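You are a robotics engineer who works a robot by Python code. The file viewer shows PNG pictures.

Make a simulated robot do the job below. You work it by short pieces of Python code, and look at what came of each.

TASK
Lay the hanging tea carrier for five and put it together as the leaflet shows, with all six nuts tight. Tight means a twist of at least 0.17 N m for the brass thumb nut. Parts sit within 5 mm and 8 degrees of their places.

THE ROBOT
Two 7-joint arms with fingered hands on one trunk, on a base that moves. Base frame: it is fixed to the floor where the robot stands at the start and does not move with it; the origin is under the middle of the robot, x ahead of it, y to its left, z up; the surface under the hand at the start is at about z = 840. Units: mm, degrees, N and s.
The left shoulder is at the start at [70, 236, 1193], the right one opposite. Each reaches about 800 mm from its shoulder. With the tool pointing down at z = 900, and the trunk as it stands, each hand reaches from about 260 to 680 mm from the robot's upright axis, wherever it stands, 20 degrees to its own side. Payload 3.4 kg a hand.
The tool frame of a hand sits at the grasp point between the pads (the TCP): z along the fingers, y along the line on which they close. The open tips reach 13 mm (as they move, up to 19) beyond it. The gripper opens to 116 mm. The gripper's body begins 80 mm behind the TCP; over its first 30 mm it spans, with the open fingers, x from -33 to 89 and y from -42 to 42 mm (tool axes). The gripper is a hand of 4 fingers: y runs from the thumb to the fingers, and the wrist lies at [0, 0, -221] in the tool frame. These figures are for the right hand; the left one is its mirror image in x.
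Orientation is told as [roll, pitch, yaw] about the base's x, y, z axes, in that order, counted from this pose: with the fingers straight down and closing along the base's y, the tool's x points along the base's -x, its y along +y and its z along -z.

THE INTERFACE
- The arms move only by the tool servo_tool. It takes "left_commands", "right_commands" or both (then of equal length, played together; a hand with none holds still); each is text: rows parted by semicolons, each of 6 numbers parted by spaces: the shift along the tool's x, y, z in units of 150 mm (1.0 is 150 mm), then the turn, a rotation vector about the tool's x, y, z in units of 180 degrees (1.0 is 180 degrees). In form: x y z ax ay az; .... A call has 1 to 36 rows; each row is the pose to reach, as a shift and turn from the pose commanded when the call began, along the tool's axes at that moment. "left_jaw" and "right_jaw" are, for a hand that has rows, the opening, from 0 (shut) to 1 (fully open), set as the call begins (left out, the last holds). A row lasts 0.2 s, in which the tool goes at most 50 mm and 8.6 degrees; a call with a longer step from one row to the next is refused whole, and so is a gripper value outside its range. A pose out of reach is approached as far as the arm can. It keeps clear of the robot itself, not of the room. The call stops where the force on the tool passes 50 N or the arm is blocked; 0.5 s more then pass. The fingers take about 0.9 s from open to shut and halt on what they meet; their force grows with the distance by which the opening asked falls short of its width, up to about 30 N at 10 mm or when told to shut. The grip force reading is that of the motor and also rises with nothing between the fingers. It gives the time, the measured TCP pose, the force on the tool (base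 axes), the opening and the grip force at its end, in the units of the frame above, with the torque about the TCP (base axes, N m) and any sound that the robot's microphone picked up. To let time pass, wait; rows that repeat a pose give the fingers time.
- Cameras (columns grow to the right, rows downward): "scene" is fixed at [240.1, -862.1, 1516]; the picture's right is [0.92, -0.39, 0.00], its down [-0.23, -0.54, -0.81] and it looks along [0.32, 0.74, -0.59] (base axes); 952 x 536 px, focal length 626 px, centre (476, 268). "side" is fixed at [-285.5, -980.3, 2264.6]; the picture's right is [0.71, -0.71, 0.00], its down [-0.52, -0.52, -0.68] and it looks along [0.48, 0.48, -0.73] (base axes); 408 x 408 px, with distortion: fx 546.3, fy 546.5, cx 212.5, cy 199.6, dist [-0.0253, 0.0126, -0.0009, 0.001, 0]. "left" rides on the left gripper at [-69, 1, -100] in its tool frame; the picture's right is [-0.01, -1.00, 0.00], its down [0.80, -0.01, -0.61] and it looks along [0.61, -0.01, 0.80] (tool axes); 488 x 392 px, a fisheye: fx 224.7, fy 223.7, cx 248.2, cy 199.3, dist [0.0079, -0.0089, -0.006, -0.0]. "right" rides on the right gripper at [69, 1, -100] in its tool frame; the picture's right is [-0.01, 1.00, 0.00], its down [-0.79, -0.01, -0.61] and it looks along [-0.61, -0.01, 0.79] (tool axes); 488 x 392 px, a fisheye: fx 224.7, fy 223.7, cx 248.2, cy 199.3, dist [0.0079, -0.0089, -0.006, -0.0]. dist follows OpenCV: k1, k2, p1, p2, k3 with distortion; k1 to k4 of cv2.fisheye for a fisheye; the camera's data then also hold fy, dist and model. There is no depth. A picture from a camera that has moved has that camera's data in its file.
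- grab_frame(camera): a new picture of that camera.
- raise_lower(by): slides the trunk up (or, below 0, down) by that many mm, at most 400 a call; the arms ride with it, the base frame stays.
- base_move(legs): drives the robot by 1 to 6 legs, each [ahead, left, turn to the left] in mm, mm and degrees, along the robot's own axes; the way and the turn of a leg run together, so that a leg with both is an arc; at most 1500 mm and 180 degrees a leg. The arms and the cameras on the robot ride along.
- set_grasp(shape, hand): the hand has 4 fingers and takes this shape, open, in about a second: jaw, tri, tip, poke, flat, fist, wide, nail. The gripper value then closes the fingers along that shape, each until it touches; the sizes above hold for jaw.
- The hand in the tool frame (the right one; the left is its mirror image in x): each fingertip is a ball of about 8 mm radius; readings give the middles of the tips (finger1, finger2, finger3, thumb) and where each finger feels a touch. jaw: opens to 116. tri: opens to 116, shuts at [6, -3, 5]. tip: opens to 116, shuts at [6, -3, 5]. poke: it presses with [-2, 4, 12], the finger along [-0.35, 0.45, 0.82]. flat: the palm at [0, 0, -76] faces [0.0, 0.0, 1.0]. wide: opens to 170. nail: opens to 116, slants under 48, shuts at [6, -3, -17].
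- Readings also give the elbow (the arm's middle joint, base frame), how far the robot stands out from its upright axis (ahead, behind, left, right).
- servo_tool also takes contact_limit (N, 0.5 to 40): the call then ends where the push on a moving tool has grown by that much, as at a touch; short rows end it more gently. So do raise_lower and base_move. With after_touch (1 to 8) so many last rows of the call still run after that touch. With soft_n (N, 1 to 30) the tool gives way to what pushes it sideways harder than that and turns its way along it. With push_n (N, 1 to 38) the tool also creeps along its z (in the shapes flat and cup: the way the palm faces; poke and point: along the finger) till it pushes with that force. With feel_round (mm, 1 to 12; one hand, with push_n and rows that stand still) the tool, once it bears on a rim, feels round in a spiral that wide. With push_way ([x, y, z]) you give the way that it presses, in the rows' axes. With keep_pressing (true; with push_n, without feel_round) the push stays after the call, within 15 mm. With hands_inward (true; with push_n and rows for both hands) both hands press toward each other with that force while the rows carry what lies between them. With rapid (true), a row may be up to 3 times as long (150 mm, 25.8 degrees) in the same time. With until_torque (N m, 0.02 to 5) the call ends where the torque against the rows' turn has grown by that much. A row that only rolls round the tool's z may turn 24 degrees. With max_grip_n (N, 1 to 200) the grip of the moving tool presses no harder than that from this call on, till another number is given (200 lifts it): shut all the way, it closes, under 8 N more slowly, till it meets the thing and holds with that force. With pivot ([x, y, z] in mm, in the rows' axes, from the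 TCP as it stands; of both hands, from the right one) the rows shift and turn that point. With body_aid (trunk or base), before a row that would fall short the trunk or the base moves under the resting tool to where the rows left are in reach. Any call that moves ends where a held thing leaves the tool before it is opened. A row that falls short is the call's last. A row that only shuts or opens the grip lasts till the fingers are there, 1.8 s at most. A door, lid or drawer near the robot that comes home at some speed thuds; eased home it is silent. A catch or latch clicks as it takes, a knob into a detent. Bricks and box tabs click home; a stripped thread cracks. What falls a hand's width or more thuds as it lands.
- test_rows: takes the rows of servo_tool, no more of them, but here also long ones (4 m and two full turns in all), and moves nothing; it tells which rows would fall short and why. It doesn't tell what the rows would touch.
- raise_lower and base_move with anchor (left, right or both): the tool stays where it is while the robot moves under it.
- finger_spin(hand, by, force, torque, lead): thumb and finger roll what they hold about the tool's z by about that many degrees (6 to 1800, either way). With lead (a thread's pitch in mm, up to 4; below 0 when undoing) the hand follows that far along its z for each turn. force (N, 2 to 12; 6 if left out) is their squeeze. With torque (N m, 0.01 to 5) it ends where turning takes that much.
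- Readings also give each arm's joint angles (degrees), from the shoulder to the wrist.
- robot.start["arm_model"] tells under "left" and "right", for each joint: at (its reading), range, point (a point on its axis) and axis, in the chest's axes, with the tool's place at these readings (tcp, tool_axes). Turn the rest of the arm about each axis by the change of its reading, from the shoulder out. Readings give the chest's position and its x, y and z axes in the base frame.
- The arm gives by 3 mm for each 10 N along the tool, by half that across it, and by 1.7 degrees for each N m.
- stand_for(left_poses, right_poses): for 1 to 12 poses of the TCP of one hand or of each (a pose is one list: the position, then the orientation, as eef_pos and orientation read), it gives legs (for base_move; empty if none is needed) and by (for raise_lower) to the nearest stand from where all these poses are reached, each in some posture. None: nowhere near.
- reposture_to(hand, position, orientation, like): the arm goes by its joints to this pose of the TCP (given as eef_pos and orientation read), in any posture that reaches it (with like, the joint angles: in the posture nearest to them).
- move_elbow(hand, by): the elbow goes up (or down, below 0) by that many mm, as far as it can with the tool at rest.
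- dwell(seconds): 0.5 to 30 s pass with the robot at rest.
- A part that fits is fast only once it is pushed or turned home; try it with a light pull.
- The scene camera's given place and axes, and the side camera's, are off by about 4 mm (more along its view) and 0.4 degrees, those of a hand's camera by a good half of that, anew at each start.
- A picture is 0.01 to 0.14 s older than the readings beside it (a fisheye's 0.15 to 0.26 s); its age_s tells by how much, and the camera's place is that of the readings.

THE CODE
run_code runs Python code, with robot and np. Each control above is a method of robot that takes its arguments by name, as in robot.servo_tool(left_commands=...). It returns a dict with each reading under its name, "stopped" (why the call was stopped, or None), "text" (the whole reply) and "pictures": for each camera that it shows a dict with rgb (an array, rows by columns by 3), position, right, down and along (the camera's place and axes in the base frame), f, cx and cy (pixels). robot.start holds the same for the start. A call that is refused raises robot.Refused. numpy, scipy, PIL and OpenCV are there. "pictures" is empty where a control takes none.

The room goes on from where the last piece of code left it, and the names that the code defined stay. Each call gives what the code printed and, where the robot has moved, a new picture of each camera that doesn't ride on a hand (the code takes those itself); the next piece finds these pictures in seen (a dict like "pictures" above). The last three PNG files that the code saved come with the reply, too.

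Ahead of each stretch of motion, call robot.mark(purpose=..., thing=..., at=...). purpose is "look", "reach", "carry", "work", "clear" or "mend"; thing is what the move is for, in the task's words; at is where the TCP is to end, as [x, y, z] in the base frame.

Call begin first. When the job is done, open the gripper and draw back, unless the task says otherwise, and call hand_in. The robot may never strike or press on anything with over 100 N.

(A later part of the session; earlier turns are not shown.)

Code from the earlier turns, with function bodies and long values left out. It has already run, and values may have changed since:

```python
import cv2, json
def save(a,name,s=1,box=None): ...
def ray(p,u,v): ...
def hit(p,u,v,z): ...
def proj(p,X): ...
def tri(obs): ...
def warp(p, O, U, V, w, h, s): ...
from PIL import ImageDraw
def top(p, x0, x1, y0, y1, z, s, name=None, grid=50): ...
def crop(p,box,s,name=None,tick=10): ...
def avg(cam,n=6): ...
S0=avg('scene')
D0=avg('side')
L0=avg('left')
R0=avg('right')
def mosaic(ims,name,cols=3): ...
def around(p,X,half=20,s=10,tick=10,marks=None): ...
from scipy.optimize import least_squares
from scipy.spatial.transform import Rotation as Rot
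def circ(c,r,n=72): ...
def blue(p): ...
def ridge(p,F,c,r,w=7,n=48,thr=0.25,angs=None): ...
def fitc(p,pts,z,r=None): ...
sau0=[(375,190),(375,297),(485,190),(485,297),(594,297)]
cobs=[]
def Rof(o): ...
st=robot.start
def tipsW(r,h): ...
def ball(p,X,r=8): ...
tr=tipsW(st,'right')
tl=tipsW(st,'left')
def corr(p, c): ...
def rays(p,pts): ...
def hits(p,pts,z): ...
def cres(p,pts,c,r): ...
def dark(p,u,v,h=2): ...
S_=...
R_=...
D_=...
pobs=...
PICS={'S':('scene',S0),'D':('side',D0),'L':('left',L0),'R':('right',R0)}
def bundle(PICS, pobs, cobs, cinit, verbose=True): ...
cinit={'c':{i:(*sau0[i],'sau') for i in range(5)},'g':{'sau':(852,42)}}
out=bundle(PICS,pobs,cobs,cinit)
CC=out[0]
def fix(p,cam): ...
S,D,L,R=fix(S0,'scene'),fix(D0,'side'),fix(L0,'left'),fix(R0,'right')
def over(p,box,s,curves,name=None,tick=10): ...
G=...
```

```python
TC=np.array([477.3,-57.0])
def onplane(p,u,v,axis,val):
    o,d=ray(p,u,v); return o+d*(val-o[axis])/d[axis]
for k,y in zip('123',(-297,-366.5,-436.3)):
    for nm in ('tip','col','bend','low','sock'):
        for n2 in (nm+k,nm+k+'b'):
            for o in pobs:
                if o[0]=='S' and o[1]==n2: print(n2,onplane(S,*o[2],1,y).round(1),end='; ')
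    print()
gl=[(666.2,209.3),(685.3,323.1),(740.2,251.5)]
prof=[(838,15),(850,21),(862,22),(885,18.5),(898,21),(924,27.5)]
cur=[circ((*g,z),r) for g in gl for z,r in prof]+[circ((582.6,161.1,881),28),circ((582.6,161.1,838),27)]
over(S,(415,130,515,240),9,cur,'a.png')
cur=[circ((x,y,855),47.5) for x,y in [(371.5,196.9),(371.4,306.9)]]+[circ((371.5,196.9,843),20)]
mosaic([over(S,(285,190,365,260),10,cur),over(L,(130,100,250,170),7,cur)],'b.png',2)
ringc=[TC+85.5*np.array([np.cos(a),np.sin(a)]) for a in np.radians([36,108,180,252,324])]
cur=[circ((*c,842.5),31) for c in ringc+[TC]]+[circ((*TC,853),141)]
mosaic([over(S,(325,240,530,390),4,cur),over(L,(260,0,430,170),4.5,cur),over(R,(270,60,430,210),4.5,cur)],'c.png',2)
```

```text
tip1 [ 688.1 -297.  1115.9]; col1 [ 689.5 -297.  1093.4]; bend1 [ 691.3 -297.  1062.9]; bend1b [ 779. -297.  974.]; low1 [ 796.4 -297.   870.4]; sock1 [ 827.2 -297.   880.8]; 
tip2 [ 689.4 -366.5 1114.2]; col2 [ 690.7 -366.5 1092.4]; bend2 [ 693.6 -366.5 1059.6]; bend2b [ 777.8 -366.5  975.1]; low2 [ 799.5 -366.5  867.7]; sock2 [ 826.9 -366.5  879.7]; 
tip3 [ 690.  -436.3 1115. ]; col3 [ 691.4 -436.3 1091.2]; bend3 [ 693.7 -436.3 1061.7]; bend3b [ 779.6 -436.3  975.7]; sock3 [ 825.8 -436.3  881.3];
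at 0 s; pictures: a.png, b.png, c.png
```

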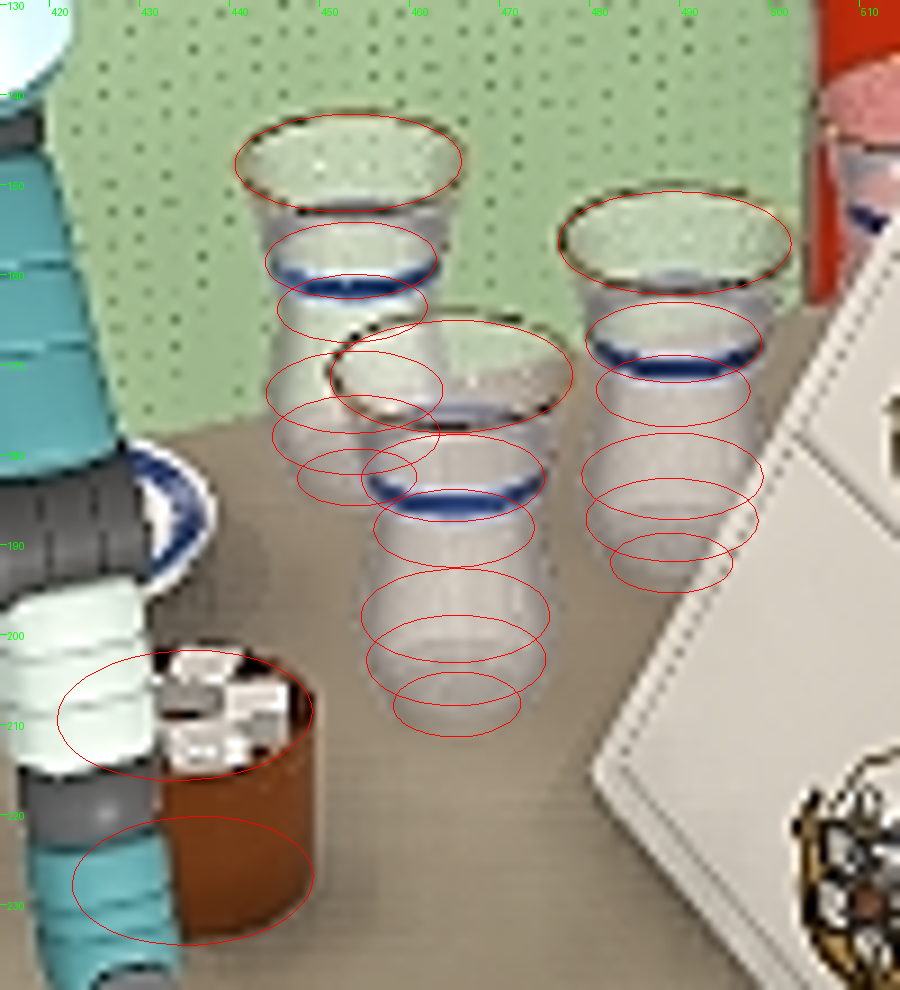

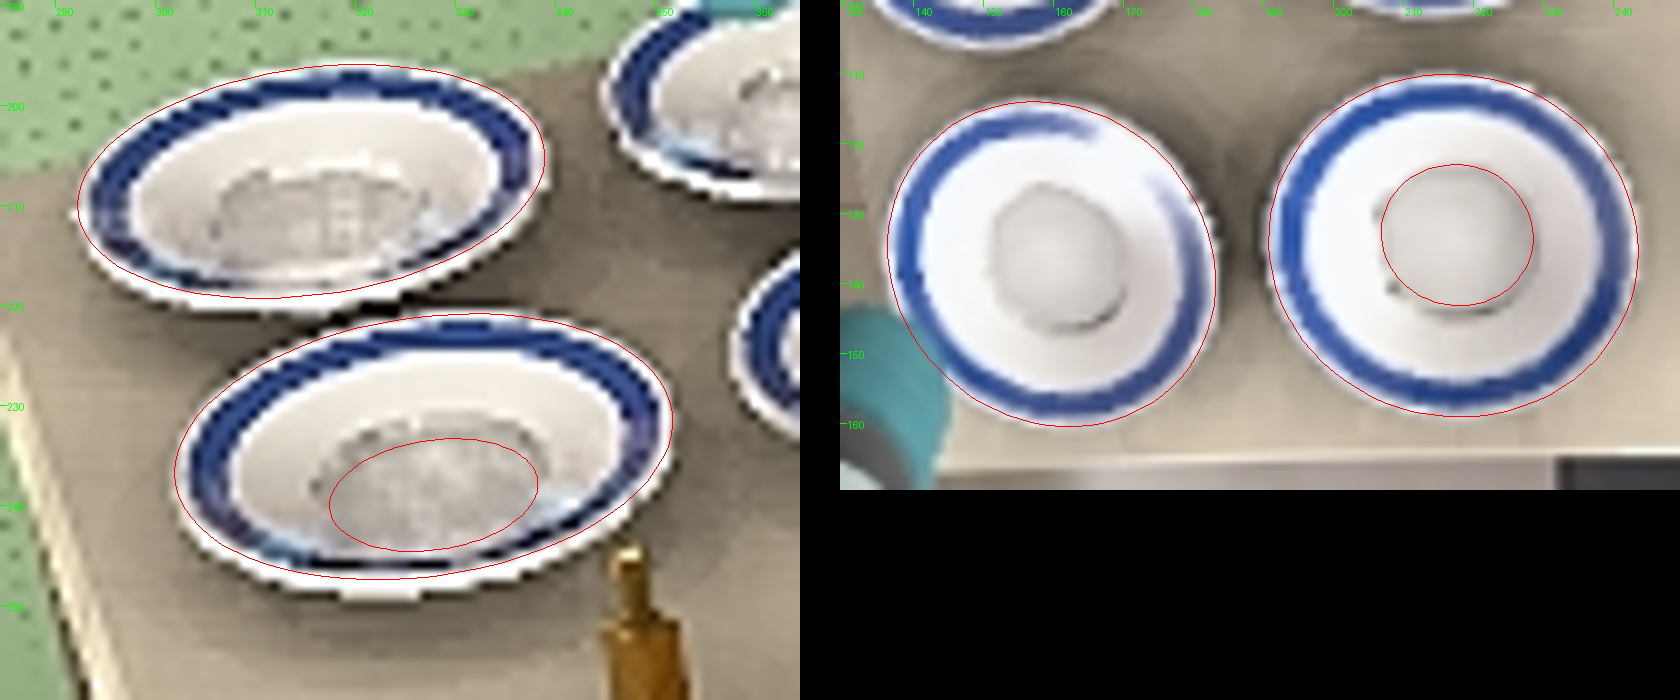

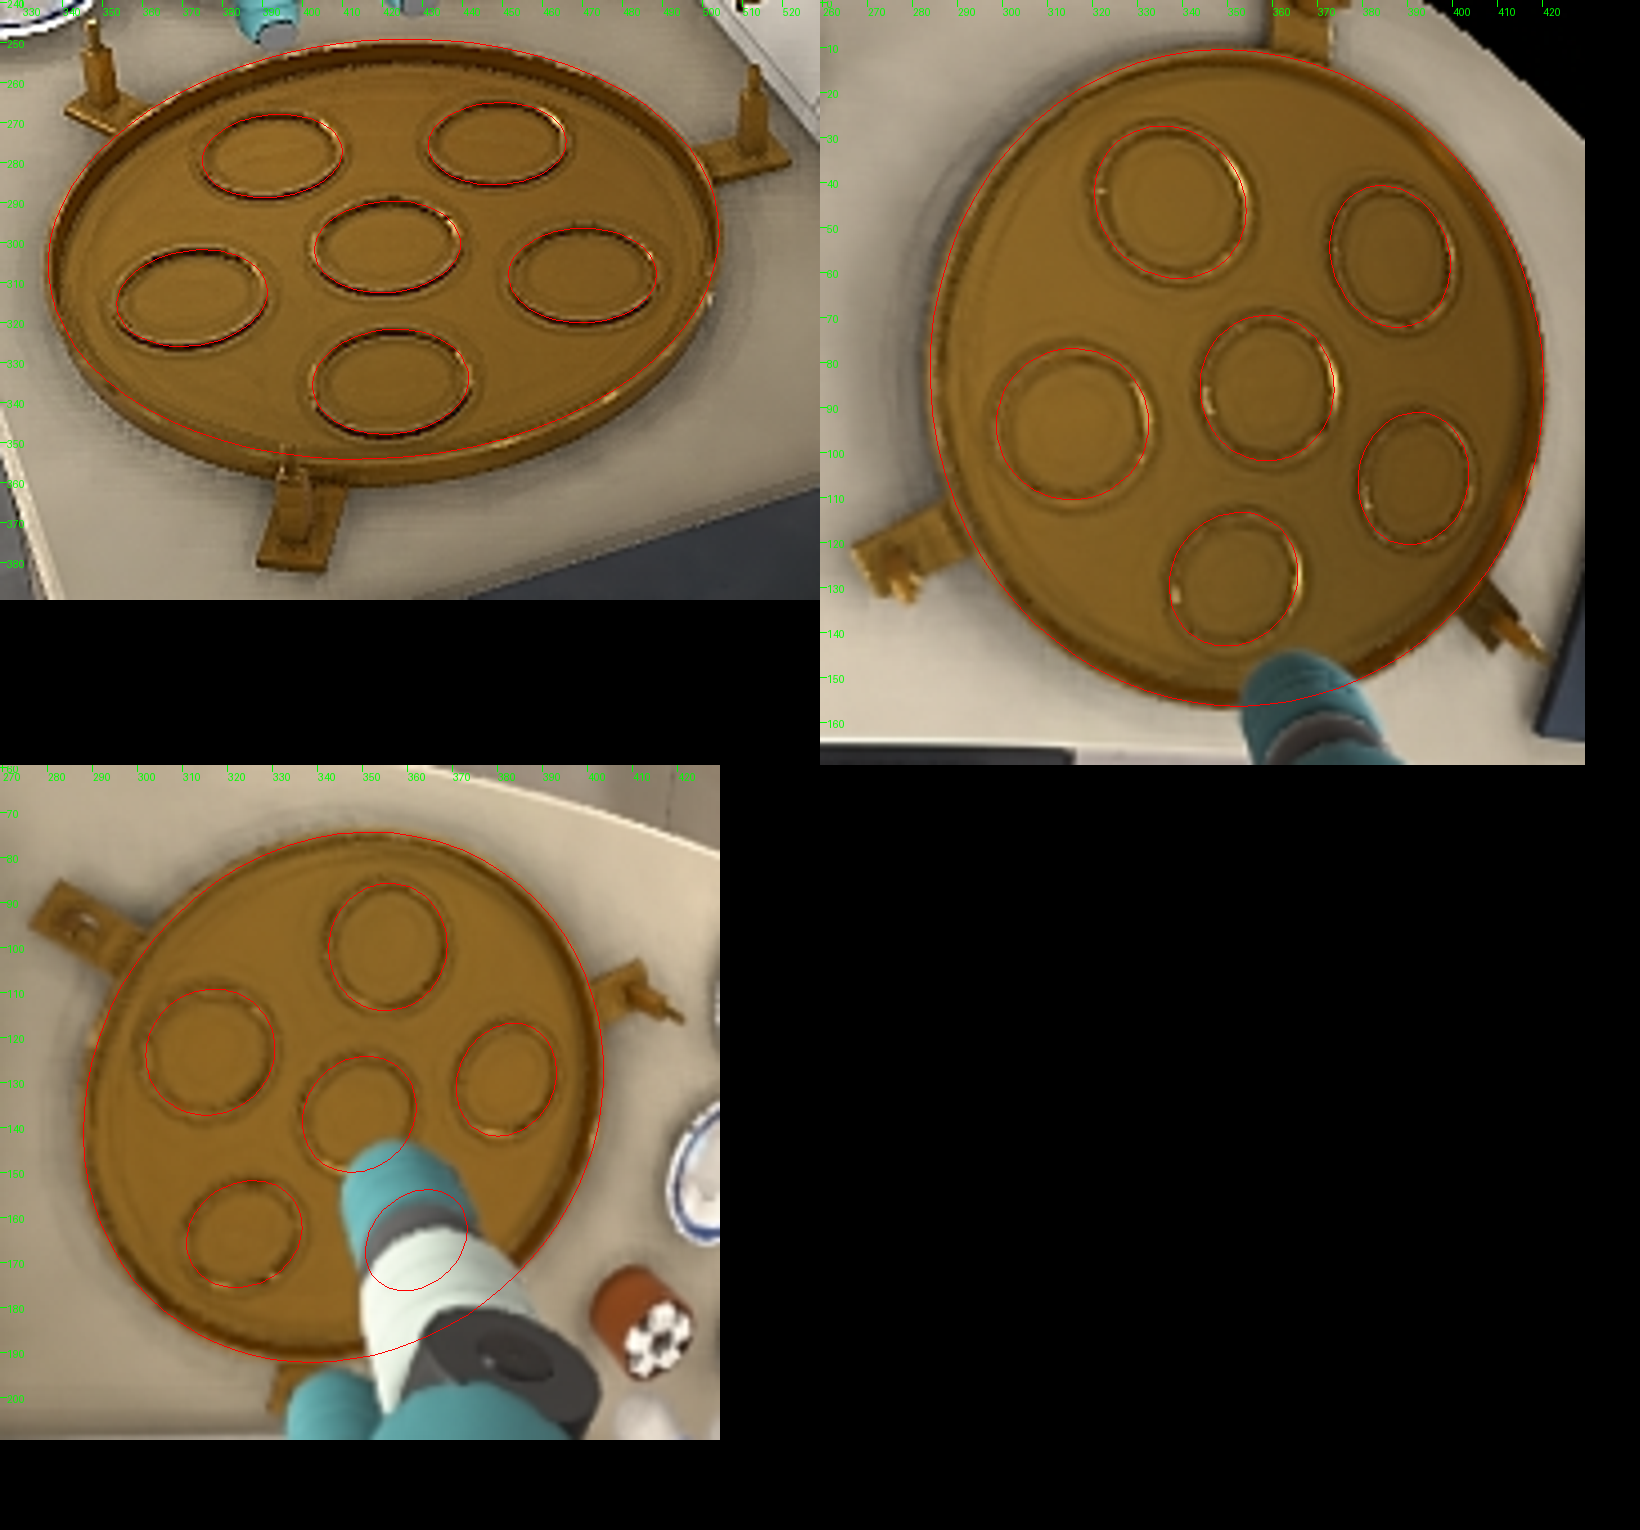

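```python
AM=robot.start['arm_model']
def fk(h,q,full=False):
    m=AM[h]; Rm=np.eye(3); t=np.zeros(3); pts=[]
    for i in range(7):
        a=np.array(m['axis'][i]); a/=np.linalg.norm(a); p=np.array(m['point'][i])
        pts.append(Rm@p+t)
        Ri=Rot.from_rotvec(a*np.radians(q[i]-m['at'][i])).as_matrix()
        t=t+Rm@(p-Ri@p); Rm=Rm@Ri
    A=np.array(m['tool_axes']).T
    out=(Rm@np.array(m['tcp'])+t,Rm@A)
    return (*out,np.array(pts)) if full else out
def Rz(a): return Rot.from_euler('z',a,degrees=True).as_matrix()
def ik(h,pos,Rt,stand,q0,w=0.02):
    # stand: x,y,heading,chest z
    Rb=Rz(stand[2]); p=Rb.T@(np.array(pos)-[stand[0]+2,stand[1],stand[3]]); Rr=Rb.T@Rt
    rg=np.array(AM[h]['range']); q0=np.clip(q0,rg[:,0]+2.1,rg[:,1]-2.1)
    def f(q):
        a,b=fk(h,q); return np.r_[a-p,200*Rot.from_matrix(b@Rr.T).as_rotvec(),w*(q-q0)]
    s=least_squares(f,q0,bounds=(rg[:,0]+2,rg[:,1]-2),max_nfev=60)
    return s.x,np.linalg.norm(s.fun[:6])
def Rtool(yaw,tilt=0,taz=0):
    # yaw of hand about vertical; then lean so that fingers point toward azimuth taz by tilt
    ax=np.array([np.sin(np.radians(taz)),-np.cos(np.radians(taz)),0])
    return Rot.from_rotvec(ax*np.radians(tilt)).as_matrix()@Rz(yaw)@np.diag([-1.,1,-1])
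print(Rtool(0,30,0).round(2))
for h in('left','right'):
    a,b,pts=fk(h,AM[h]['at'],True); print(np.linalg.norm(pts[3]-pts[1]),np.linalg.norm(pts[5]-pts[3]))
    for e in (2,10,15,20,30):
        q=list(AM[h]['at']); q[3]=e; pts=fk(h,q,True)[2]; print(e,np.linalg.norm(pts[5]-pts[1]).round(),end=' ')
qL=np.array(st['left_joint angles'])
GL={'g1':(666,209),'g2':(685,323),'g3':(740,251),'g4':(828,305),'g5':(815,205)}
for stand in [(0,0,0,1193),(65,0,0,1193),(65,0,0,1130),(40,150,-30,1160),(25,200,-45,1160)]:
    print(stand)
    for g,c in GL.items():
        for tilt in range(0,80,5):
            q,e=ik('left',(*c,912),Rtool(0,tilt,0),stand,qL)
            if e<1 and q[3]>25: print('  ',g,tilt,q.round()); break
```

```text
[[-0.87  0.    0.5 ]
 [ 0.    1.    0.  ]
 [-0.5   0.   -0.87]]
274.9498317875463 304.88561789628585
2 578.0 10 580.0 15 580.0 20 578.0 30 572.0 275.0614113248167 304.86641336821606
2 578.0 10 580.0 15 580.0 20 578.0 30 572.0 (0, 0, 0, 1193)
   g1 10 [ 84.  18. -90.  39. -96.  75. -68.]
   g2 15 [ 83.  26. -88.  34. -94.  69. -82.]
   g3 30 [  81.   20.  -91.   35. -101.   52.  -71.]
(65, 0, 0, 1193)
   g1 0 [ 83.  27. -90.  56. -93.  85. -60.]
   g2 0 [ 83.  30. -89.  41. -92.  84. -79.]
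   g3 10 [ 83.  18. -90.  31. -94.  74. -76.]
   g4 40 [  79.   26.  -90.   36. -102.   40.  -74.]
   g5 35 [  81.   17.  -94.   39. -107.   47.  -60.]
(65, 0, 0, 1130)
   g1 0 [ 89.  28. -88.  58. -92.  91. -60.]
   g2 0 [ 89.  32. -88.  43. -92.  91. -78.]
   g3 10 [ 89.  20. -89.  35. -94.  81. -75.]
   g4 35 [ 86.  23. -88.  30. -98.  52. -81.]
   g5 30 [  88.   13.  -91.   31. -100.   59.  -69.]
(40, 150, -30, 1160)
   g1 0 [ 85.  61. -88.  86. -92.  88. -36.]
   g2 0 [ 85.  75. -89.  84. -91.  87. -51.]
   g3 0 [ 85.  54. -88.  61. -92.  88. -54.]
   g4 10 [ 86.  44. -88.  30. -93.  77. -74.]
   g5 10 [ 87.  35. -90.  32. -95.  78. -63.]
(25, 200, -45, 1160)
   g1 0 [ 85.  80. -90.  93. -91.  86. -32.]
   g2 0 [ 87.  94. -92.  92. -90.  85. -47.]
   g3 0 [ 85.  74. -89.  71. -90.  86. -49.]
   g4 5 [ 85.  62. -88.  35. -91.  82. -72.]
   g5 5 [ 86.  52. -88.  36. -93.  83. -61.]
at 0 s; pictures: none, as the robot has not moved
```

```python
mosaic([top(p,-330,430,-330,400,235,.75,grid=50) for p in (S,D,R,L)],'a.png',2)
for u,v in [(329.5,420),(345,470),(363,534)]: print(hit(S,u,v,219).round())
for u,v in [(100,296.5),(160,356.5),(210,406)]: print(hit(D,u,v,219).round())
```

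```text
[310. 309. 219.]
[311. 139. 219.]
[309. -42. 219.]
[307. 305. 219.]
[305. -97. 219.]
[ 305. -385.  219.]
at 0 s; pictures: a.png
```

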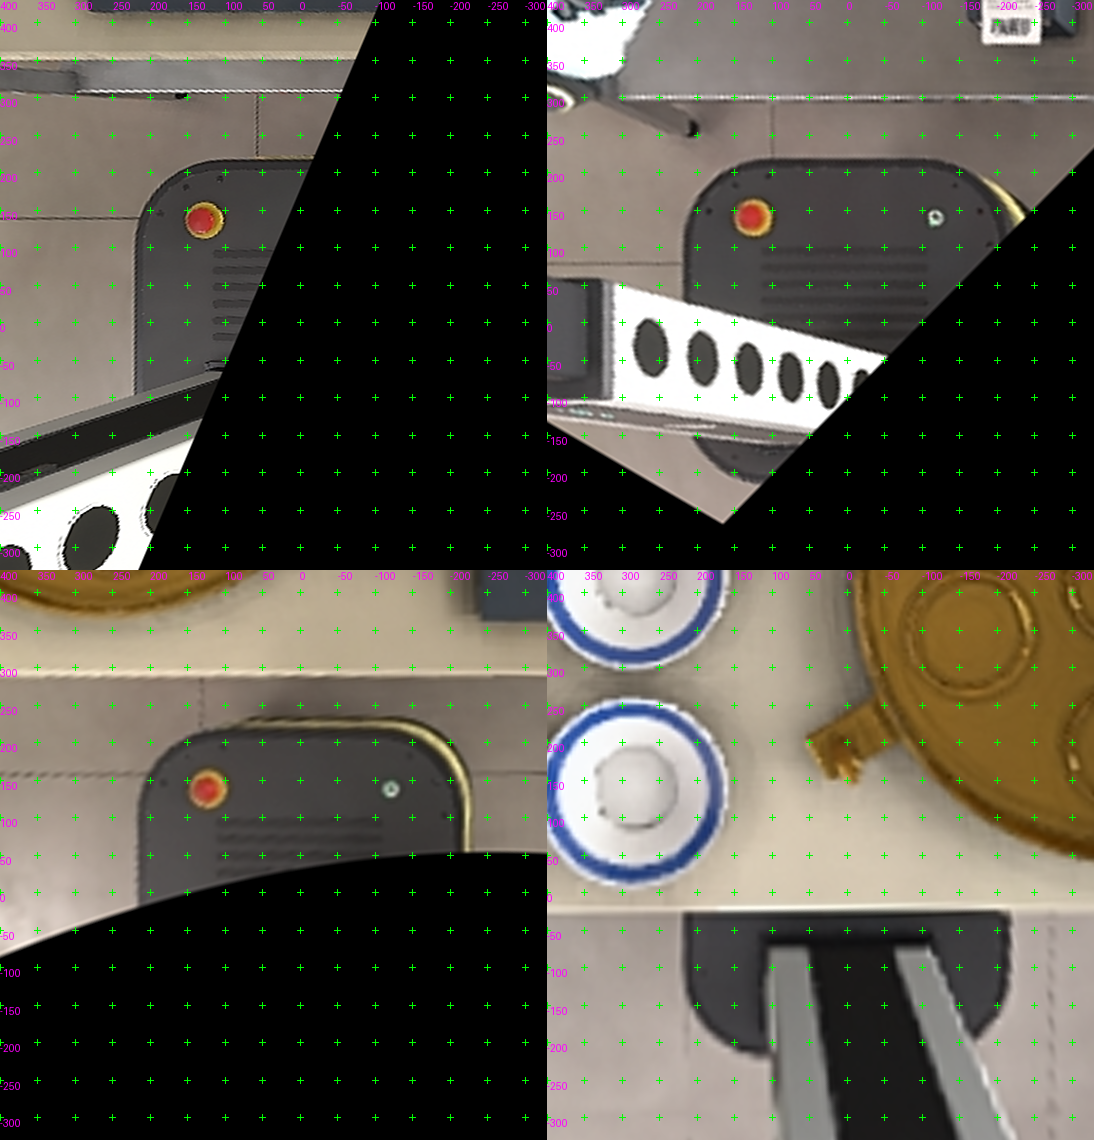

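```python
last={'r':robot.start}
def rd(): return last['r']
def keep(r): last['r']=r; return r
def pose(h):
    r=rd(); return np.array(r[h+'_eef_pos'],float),Rof(r[h+'_orientation'])
def show(h,r=None):
    r=r or rd()
    print('t',r['time'],'stopped',r['stopped'],'| pos',r[h+'_eef_pos'],'ori',r[h+'_orientation'],'F',r[h+'_ft_force'],'T',r[h+'_wrist_torque'],'w',r[h+'_grip_width'],'grip',r[h+'_finger_force'],'q',np.round(r[h+'_joint angles']))
    ex=[l for l in r['text'].split('\n') if not any(l.startswith(k) for k in ('time','left_eef','left_ori','left_ft_force:','left_wrist_torque:','left_grip','left_finger','left_shape','left_joint','left_elbow','right_eef','right_ori','right_ft_force:','right_wrist_torque:','right_grip','right_finger','right_shape','right_joint','right_elbow','trunk travel','robot x','stands out','chest'))]
    if ex: print('   ',' / '.join(ex))
def dense(p0,R0,wps,blend):
    Ps=[p0]+[np.array(w[0],float) for w in wps]; Rs=[R0]
    for w in wps: Rs.append(Rs[-1] if w[1] is None else w[1])
    n=len(Ps)
    def at(i,t):
        return Ps[i]+(Ps[i+1]-Ps[i])*t, Rot.from_rotvec(Rot.from_matrix(Rs[i+1]@Rs[i].T).as_rotvec()*t).as_matrix()@Rs[i]
    Ls=[max(np.linalg.norm(Ps[i+1]-Ps[i]),1e-6) for i in range(n-1)]
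    bl=[0]+[(wps[i][2] if len(wps[i])>2 else blend) for i in range(n-2)]+[0]
    out=[]
    for i in range(n-1):
        a=min(bl[i]/Ls[i],.5); b=1-min(bl[i+1]/Ls[i],.5)
        for t in np.linspace(a,b,40): out.append(at(i,t))
        if i<n-2:
            a2=min(bl[i+1]/Ls[i+1],.5)
            for t in np.linspace(0,1,30):
                A=at(i,b+(1-b)*t); B=at(i+1,a2*t)
                out.append((A[0]+(B[0]-A[0])*t,Rot.from_rotvec(Rot.from_matrix(B[1]@A[1].T).as_rotvec()*t).as_matrix()@A[1]))
    return out
def plan(h,wps,v=40,w=7.5,blend=40,ease=(2,2),start=None):
    p0,R0=start or pose(h); d=dense(p0,R0,wps,blend)
    Pp=np.array([a[0] for a in d]); Rr=Rot.from_matrix(np.array([a[1] for a in d]))
    ds=np.maximum(np.linalg.norm(np.diff(Pp,axis=0),axis=1)/v,np.degrees((Rr[1:]*Rr[:-1].inv()).magnitude())/w)
    s=np.r_[0,np.cumsum(ds+1e-9)]; T=s[-1]
    for n in range(1,200):
        k=np.arange(n); sp=np.minimum(1,np.minimum((k+1)/(ease[0]+1),(n-k)/(ease[1]+1)))
        if sp.sum()>=T: break
    ss=np.cumsum(sp)/sp.sum()*T; out=[]
    for x in ss:
        i=min(np.searchsorted(s,x,side='right')-1,len(s)-2); t=np.clip((x-s[i])/(s[i+1]-s[i]),0,1)
        out.append((Pp[i]+(Pp[i+1]-Pp[i])*t,(Rot.from_rotvec((Rr[i+1]*Rr[i].inv()).as_rotvec()*t)*Rr[i]).as_matrix()))
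    return out
def rows(h,ps,start=None):
    p0,R0=start or pose(h)
    return '; '.join(' '.join('%.5f'%x for x in np.r_[R0.T@(p-p0)/150,Rot.from_matrix(R0.T@Rm).as_rotvec()/np.pi]) for p,Rm in ps)
def go(h,wps,jaw=None,v=40,w=7.5,blend=40,ease=(2,2),hold=0,test=True,quiet=False,**kw):
    ps=plan(h,wps,v,w,blend,ease); ps+= [ps[-1]]*hold
    while ps:
        chunk,ps=ps[:36],ps[36:]
        a={h+'_commands':rows(h,chunk)}
        if test:
            t=robot.test_rows(**a)['text']
            if 'short' in t and 'no row' not in t.lower() and 'none' not in t.lower()[:60]:
                raise RuntimeError(t)
        if jaw is not None: a[h+'_jaw']=float(np.clip(jaw/116,0,1))
        r=keep(robot.servo_tool(**a,**kw))
        if r['stopped']: break
    if not quiet: show(h)
    return r
def grip(h,mm,n=1,**kw):
    r=keep(robot.servo_tool(**{h+'_commands':'; '.join(['0 0 0 0 0 0']*n),h+'_jaw':float(np.clip(mm/116,0,1))},**kw)); show(h); return r
print(robot.test_rows(left_commands=rows('left',plan('left',[((500,161,1000),Rtool(0))])))['text'])
print(robot.test_rows(left_commands=rows('left',plan('left',[((900,161,1000),Rtool(0))])))['text'])
stand=(65,-40,0,1193)
for nm,c,yaws in [('bowl',(582.6,161.1,867),[0]),('ctr',(*TC,870),[0,-40])]+[('s%d'%i,(*c,858),[45,-45]) for i,c in enumerate(sau0)]+[('ring%d'%a,(*c,860),[(a+90)%180-90]) for a,c in zip([36,108,180,252,324],ringc)]:
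    for y in yaws:
        q,e=ik('left',c,Rtool(y),stand,qL); print(nm,y,q.round(),round(e,1))
```

```text
every row is in reach
left fingertips at the last pose, as now bent (base frame): [[518.0, 228.0, 994.0], [480.0, 228.0, 994.0], [480.0, 96.0, 994.0], [518.0, 96.0, 994.0]]
left hand would fall short: row 7, 8, 9, 10, 11, 12, 13, 14 (row 7: the arm is stretched; short by 39.0 mm and 0.0 degrees; no clear posture reaches the last pose from here; it does with the base 300.0 mm ahead and 0.0 to the left; with body_aid the robot looks for a place from which the rows are in reach)
left fingertips at the last pose, as now bent (base frame): [[918.0, 228.0, 994.0], [880.0, 228.0, 994.0], [880.0, 96.0, 994.0], [918.0, 96.0, 994.0]]
bowl 0 [ 78.  41. -92.  86. -98.  80. -44.] 0.0
ctr 0 [  78.   14.  -95.   93. -102.   83.  -10.] 0.0
ctr -40 [  79.   14.  -96.   93. -101.   82.  -49.] 0.0
s0 45 [  72.   73.  -98.  137. -112.   77.   22.] 0.0
s0 -45 [  77.   73. -103.  137. -112.   76.  -68.] 0.0
s1 45 [  77.   93. -102.  133. -107.   72.   -2.] 0.0
s1 -45 [  76.   93. -102.  133. -107.   71.  -92.] 0.0
s2 45 [  74.   59.  -93.  113. -104.   78.   10.] 0.0
s2 -45 [  78.   59.  -97.  113. -102.   77.  -80.] 0.0
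s3 45 [  76.   73.  -95.  109. -100.   74.   -8.] 0.0
s3 -45 [ 78.  73. -97. 109. -99.  74. -98.] 0.0
s4 45 [ 76.  53. -91.  78. -96.  77. -19.] 0.0
s4 -45 [  78.   53.  -92.   78.  -95.   77. -109.] 0.0
ring36 36 [  77.   18.  -92.   82. -102.   82.   11.] 0.0
ring108 -72 [  80.   31. -100.  110. -104.   79.  -81.] 0.0
ring180 0 [  74.   16.  -97.  110. -108.   85.    6.] 0.0
ring252 72 [  73.   -2.  -92.   82. -107.   86.   66.] 0.0
ring324 -36 [ 79.  -3. -96.  62. -97.  80. -60.] 0.0
at 0 s; pictures: scene, side
```

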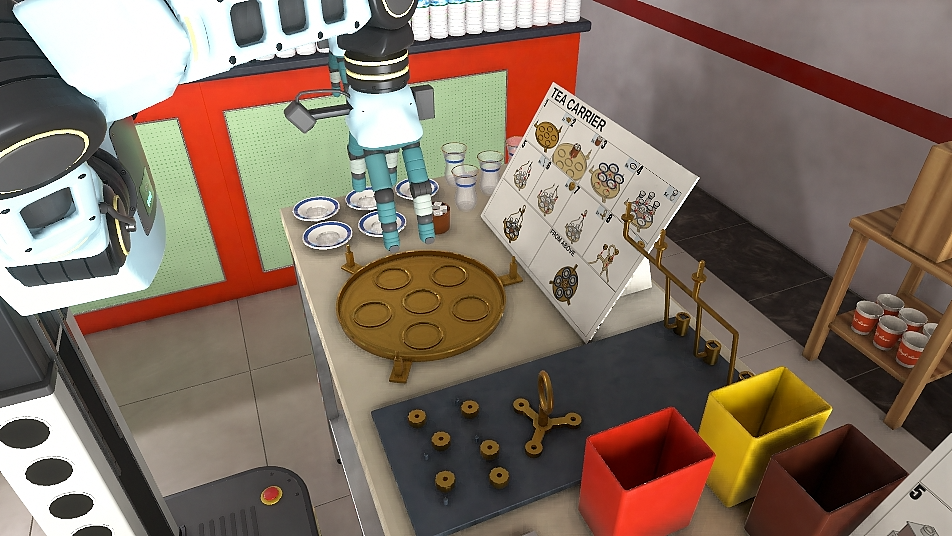

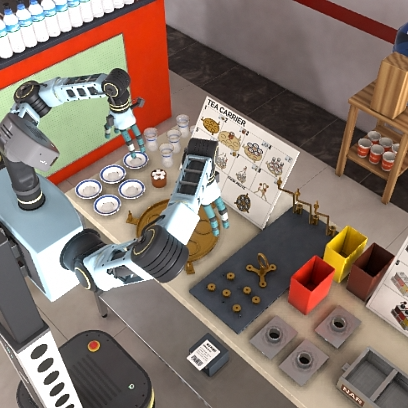

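```python
robot.mark(purpose='reach',thing='sugar bowl',at=[583,161,867])
r=keep(robot.base_move(legs=[[62,-40,0]]))
print(r['robot x, y, heading'],r['chest position']); show('left'); show('right')
L1=avg('left',3); R1=avg('right',3)
go('left',[((582.6,161.1,935),Rtool(0))],jaw=80)
L2=avg('left',3)
print(rd()['left_fingertips'])
cur=[circ((582.6,161.1,881),28)]+[circ((x,y,853.7),41.5) for x,y in out[3].values()]+[circ((*c,842.5),31) for c in ringc+[TC]]
over(fix(L2,'left'),(0,0,488,392),2.5,cur,'a.png',0)
over(fix(L1,'left'),(60,0,488,200),3,cur,'b.png',0)
```

```text
[39.4, -23.2, 0.1] [42.4, -24.7, 1193.3]
t 3.4 stopped stopped in leg 1: the robot was blocked (the scanner: something stands in the base's way); the commanded pose is now the measured one | pos [485.7, 117.9, 1132.6] ori [0.0, 0.0, 0.0] F [-0.9, -0.4, -0.2] T [-0.02, 0.01, 0.0] w 115.7 grip 0.1 q [102.  39. -76.  99. -77. 109. -26.]
    stops so far: 1 / stopped in leg 1: the robot was blocked (the scanner: something stands in the base's way); the commanded pose is now the measured one
t 3.4 stopped stopped in leg 1: the robot was blocked (the scanner: something stands in the base's way); the commanded pose is now the measured one | pos [423.4, -305.1, 1174.3] ori [0.0, 0.1, -0.2] F [-0.6, -0.4, 0.7] T [0.0, 0.02, 0.02] w 115.9 grip 0.0 q [ -5. 133.  26. 111. -44.  88. 123.]
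    stops so far: 1 / stopped in leg 1: the robot was blocked (the scanner: something stands in the base's way); the commanded pose is now the measured one
t 6.2 stopped None | pos [583.6, 162.1, 935.5] ori [0.0, 0.0, 0.0] F [-0.2, 0.2, 0.1] T [0.02, 0.0, 0.02] w 80.0 grip 0.1 q [ 86.  37. -90.  82. -93.  87. -46.]
    left joints allow a turn about the tool's z of: [120.0, -220.0] / stops so far: 1
[[-18.3, 47.3, 3.8], [18.9, 48.0, 4.4], [18.9, -47.0, 5.5], [-18.9, -48.3, 5.5]]
at 6 s; pictures: scene, side, a.png, b.png
```

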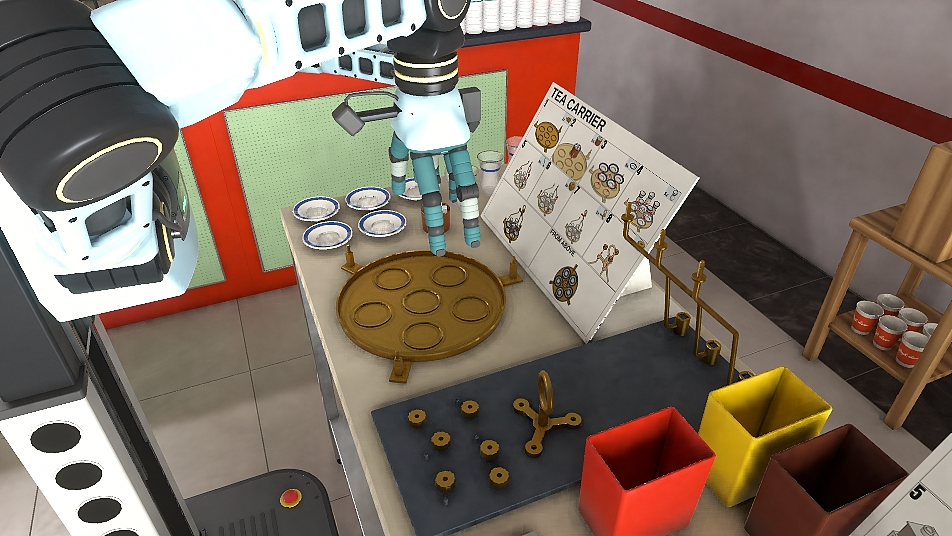

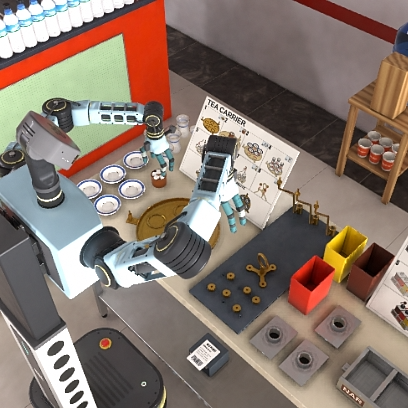

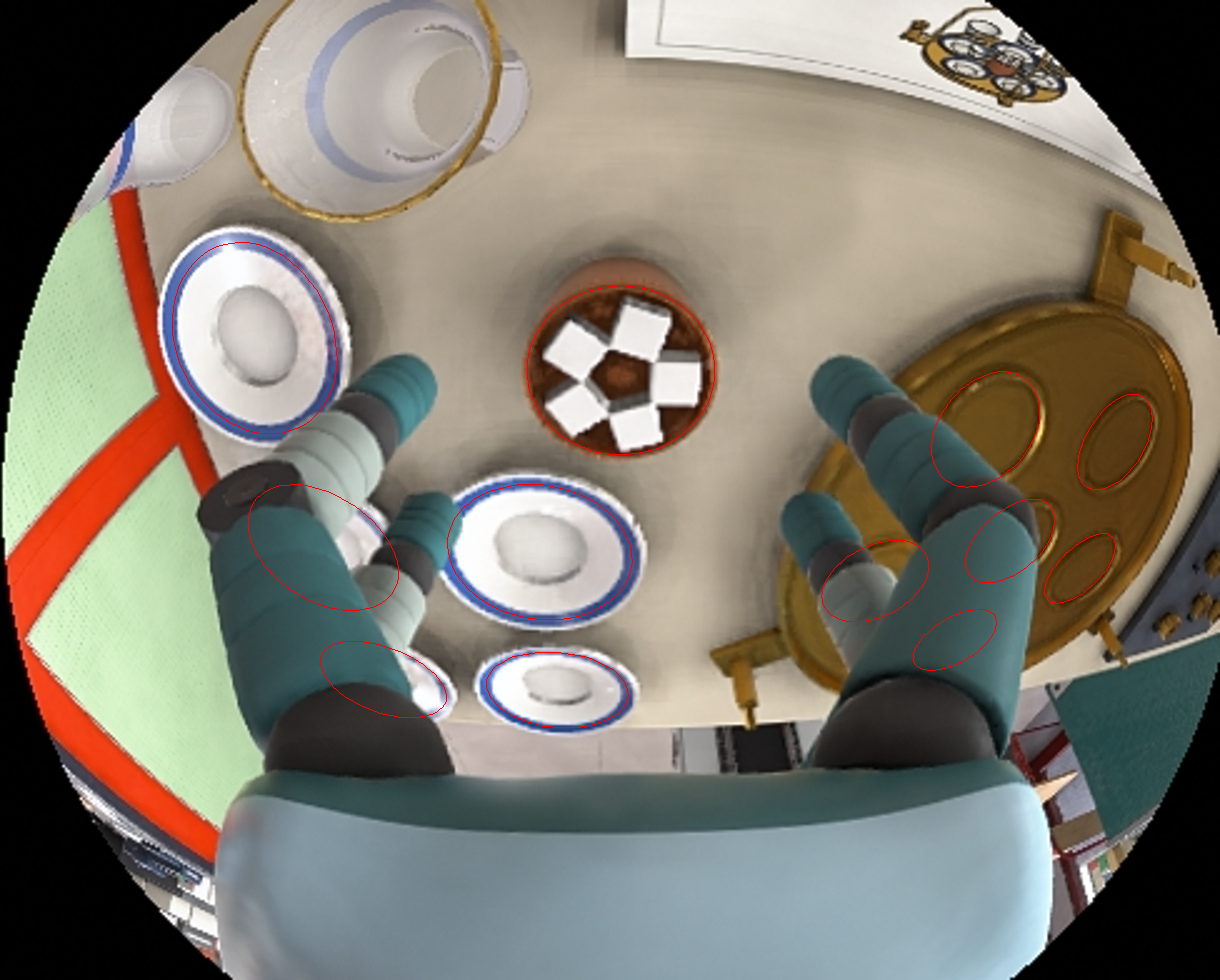

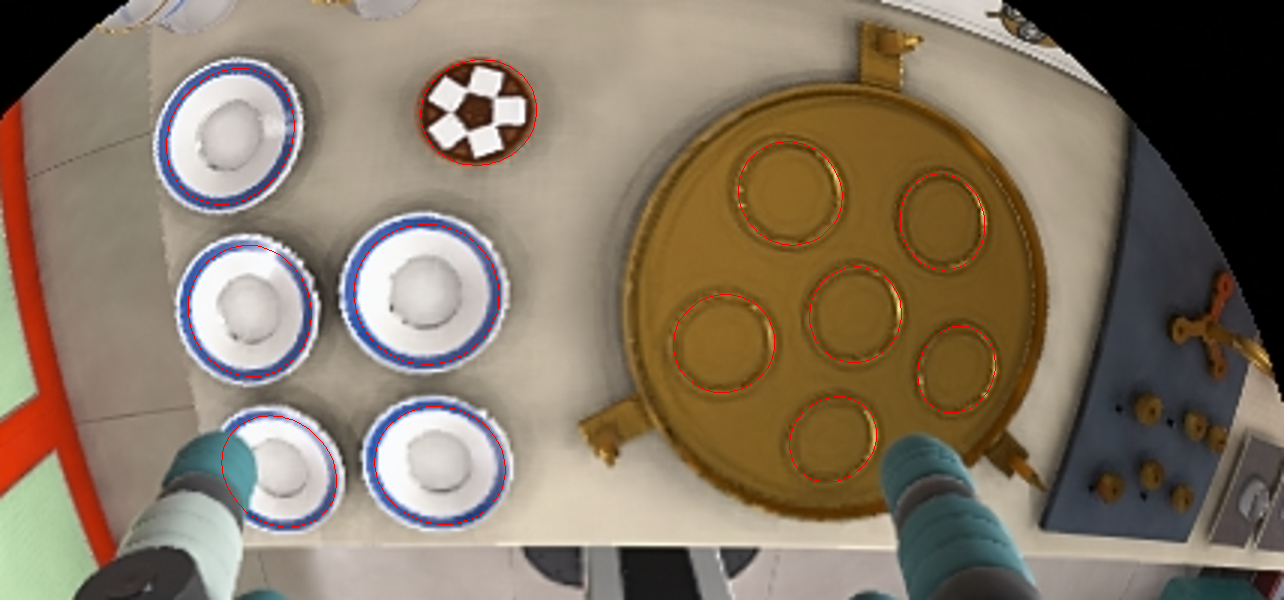

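```python
def go(h,wps,jaw=None,v=40,w=7.5,blend=40,ease=(2,2),hold=0,test=True,quiet=False,**kw):
    ps=plan(h,wps,v,w,blend,ease); ps+= [ps[-1]]*hold
    while ps:
        chunk,ps=ps[:36],ps[36:]
        a={h+'_commands':rows(h,chunk)}
        if test:
            t=robot.test_rows(**a)['text']
            if 'every row is in reach' not in t: raise RuntimeError(t)
        if jaw is not None: a[h+'_jaw']=float(np.clip(jaw/116,0,1))
        r=keep(robot.servo_tool(**a,**kw))
        if r['stopped']: break
    if not quiet: show(h)
    return r
go('left',[((582.8,161.0,868),Rtool(0))],v=25)
grip('left',0,max_grip_n=14)
print(rd()['left_fingertips'])
L3=avg('left',2)
crop(L3,(0,0,488,392),2,'a.png',0)
```

```text
t 7.6 stopped None | pos [582.1, 160.6, 867.3] ori [0.1, 0.1, 0.0] F [-0.4, 0.4, -0.5] T [0.02, 0.0, 0.0] w 80.0 grip 0.0 q [ 80.  36. -93.  78. -96.  80. -46.]
    left joints allow a turn about the tool's z of: [120.0, -220.0] / stops so far: 1
t 9.6 stopped None | pos [582.2, 160.7, 867.2] ori [0.1, 0.0, 0.0] F [0.3, -0.2, -0.3] T [0.05, -0.01, 0.0] w 39.5 grip 13.9 q [ 80.  36. -93.  79. -96.  80. -46.]
    left_mean force: [0.05, -0.07, -0.01] / left_touch: [[-14.9, 24.0, 5.2], [15.8, 24.4, 4.5], [15.0, -23.1, 5.8], [-15.1, -22.5, 3.3]] / right_mean force: [0.26, 0.1, -0.28] / left joints allow a turn about the tool's z of: [120.0, -220.0] / stops so far: 1
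[[-18.9, 28.8, 5.5], [18.5, 28.6, 3.9], [19.1, -26.9, 5.8], [-19.1, -26.9, 4.0]]
at 10 s; pictures: scene, side, a.png
```

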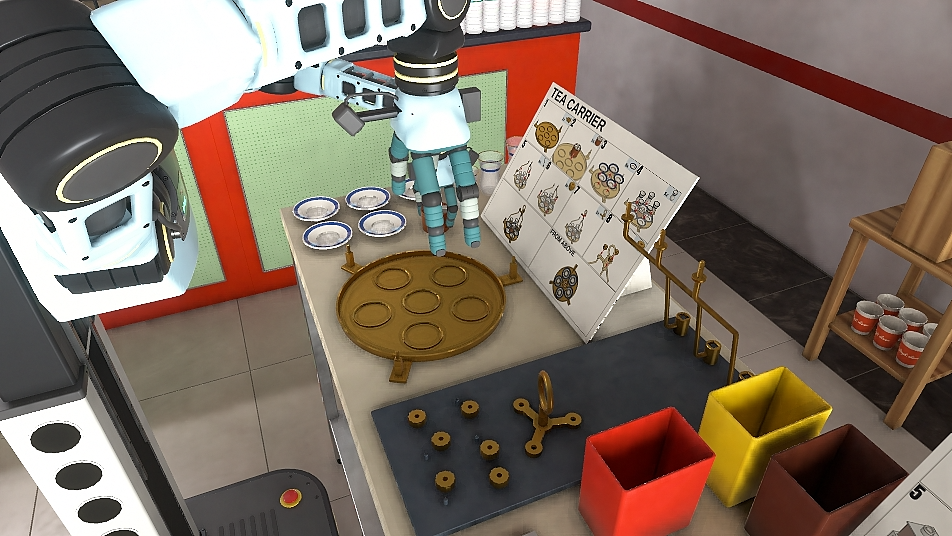

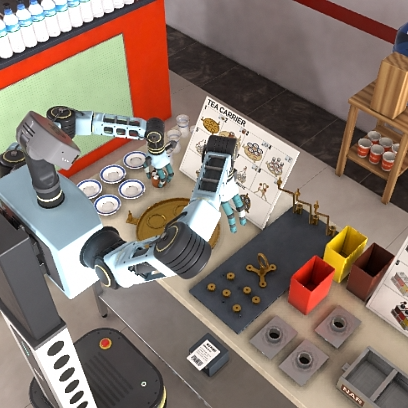

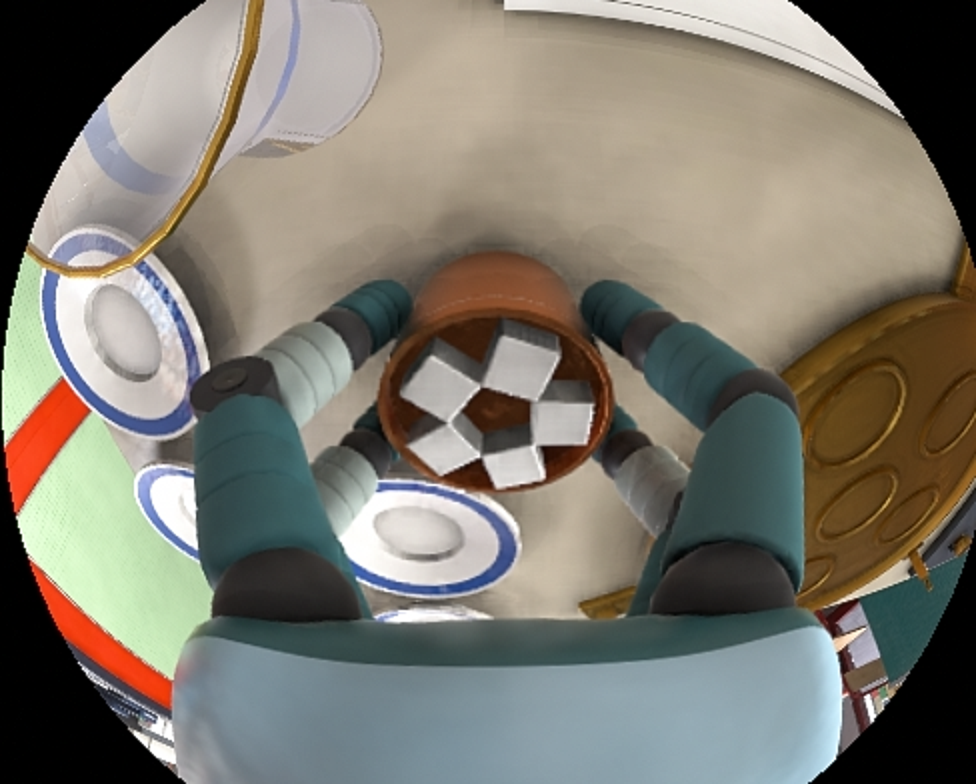

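```python
cmd={}
def meas(h):
    r=rd(); return np.array(r[h+'_eef_pos'],float),Rof(r[h+'_orientation'])
def pose(h): return cmd.get(h) or meas(h)
def upd(h,pred,k=0.3):
    m=meas(h)
    if pred is None or np.linalg.norm(m[0]-pred[0])>4 and k>0: cmd[h]=m; return
    cmd[h]=(pred[0]+k*(m[0]-pred[0]),Rot.from_rotvec(k*Rot.from_matrix(m[1]@pred[1].T).as_rotvec()).as_matrix()@pred[1])
def go(h,wps,jaw=None,v=40,w=7.5,blend=40,ease=(2,2),hold=0,test=True,quiet=False,k=0.3,**kw):
    ps=plan(h,wps,v,w,blend,ease); ps+= [ps[-1]]*hold
    while ps:
        chunk,ps=ps[:36],ps[36:]
        a={h+'_commands':rows(h,chunk)}
        if test:
            t=robot.test_rows(**a)['text']
            if 'every row is in reach' not in t: raise RuntimeError(t)
        if jaw is not None: a[h+'_jaw']=float(np.clip(jaw/116,0,1))
        r=keep(robot.servo_tool(**a,**kw))
        upd(h,None if (r['stopped'] or 'push_n' in kw or 'soft_n' in kw) else chunk[-1],k)
        if r['stopped']: break
    if not quiet: show(h)
    return r
def show(h,r=None):
    r=r or rd()
    print('t',r['time'],'STOP:'+str(r['stopped']) if r['stopped'] else '','| pos',r[h+'_eef_pos'],'ori',r[h+'_orientation'],'F',r[h+'_ft_force'],'T',r[h+'_wrist_torque'],'w',r[h+'_grip_width'],'grip',r[h+'_finger_force'],'q',np.round(r[h+'_joint angles']))
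    o='left' if h=='right' else 'right'
    ex=[l for l in r['text'].split('\n') if not any(l.startswith(k) for k in ('time',h+'_eef',h+'_ori',h+'_ft_force:',h+'_wrist_torque:',h+'_grip',h+'_finger',h+'_shape',h+'_joint',h+'_elbow',o,'trunk travel','robot x','stands out','chest','stops so far','stopped',h+' joints allow'))]
    if ex: print('     ',' / '.join(ex))
cmd['left']=(np.array([582.4,160.8,867.5]),Rtool(0))
robot.mark(purpose='carry',thing='sugar bowl',at=[477,-58,870])
go('left',[((582.4,160.8,920),None),((477.3,-57.8,920),None),((477.3,-57.8,880),None)],v=35,blend=30)
L4=avg('left',2)
cur=[circ((*c,842.5),31) for c in ringc+[TC]]+[circ((*TC,893.5),28)]
over(fix(L4,'left'),(60,0,440,320),3,cur,'a.png',0)
```

```text
t 13.1  | pos [476.6, -59.0, 879.6] ori [0.1, 0.0, 0.0] F [0.2, 0.3, -2.0] T [-0.02, 0.02, 0.0] w 38.6 grip 14.0 q [  80.   10.  -94.   86. -100.   84.  -13.]
      left_touch: [[-16.6, 24.0, 4.2], [15.4, 24.2, 4.9], [15.9, -21.5, 4.1], [-15.8, -21.0, 4.0]]
at 13 s; pictures: scene, side, a.png
```

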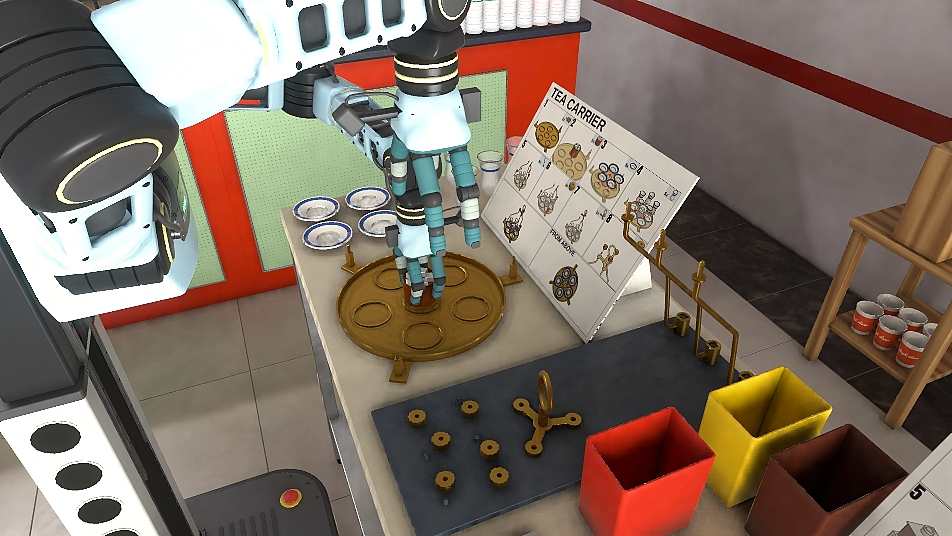

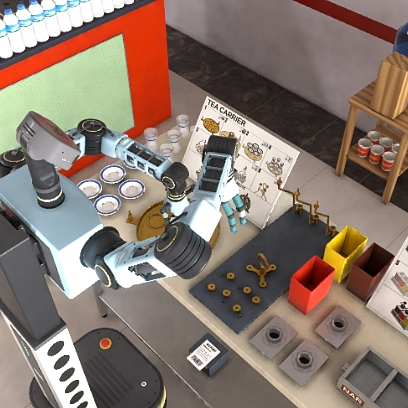

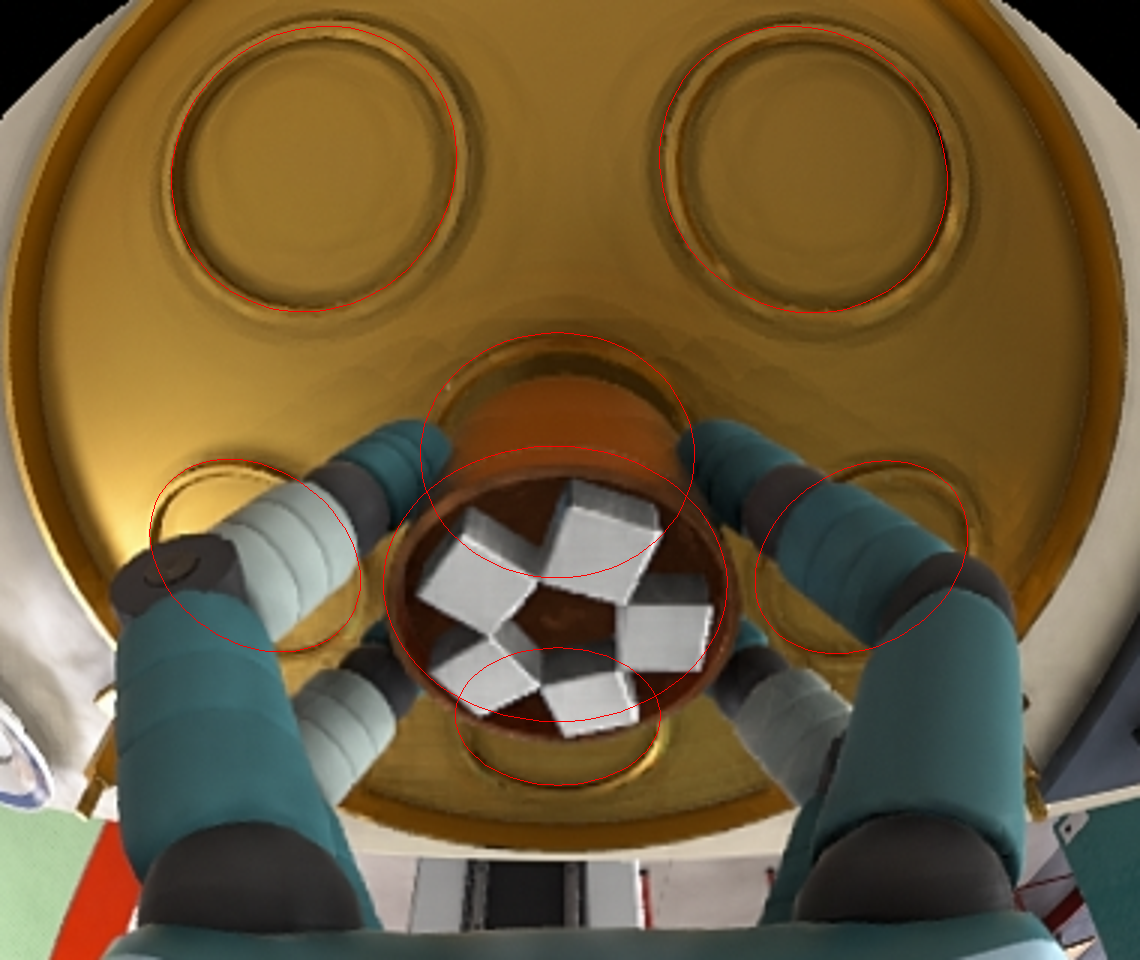

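```python
p,Rm=pose('left')
go('left',[((p[0]+0.5,p[1]-0.3,866),None)],v=3,ease=(0,0),contact_limit=2.5)
L5=avg('left',2)
cur=[circ((*c,842.5),31) for c in ringc+[TC]]
over(fix(L5,'left'),(60,0,440,320),3,cur,'a.png',0)
Sx=fix(avg('scene',3),'scene'); over(Sx,(380,250,470,340),10,[circ((*TC,842.5),31)],'b.png')
```

```text
t 14.7 STOP:stopped in row 5 (left hand): the force on the tool changed by as much as was asked; the commanded pose now lies on the row's line, as far along as the tool got | pos [477.2, -58.2, 870.6] ori [0.1, 0.0, 0.0] F [-0.6, -0.3, -0.2] T [0.0, -0.01, 0.0] w 38.8 grip 13.8 q [  79.   10.  -94.   86. -100.   83.  -13.]
      left_touch: [[-16.3, 23.9, 3.4], [16.4, 23.8, 4.3], [15.5, -22.3, 3.9], [-16.2, -22.1, 4.1]]
at 15 s; pictures: scene, side, a.png, b.png
```

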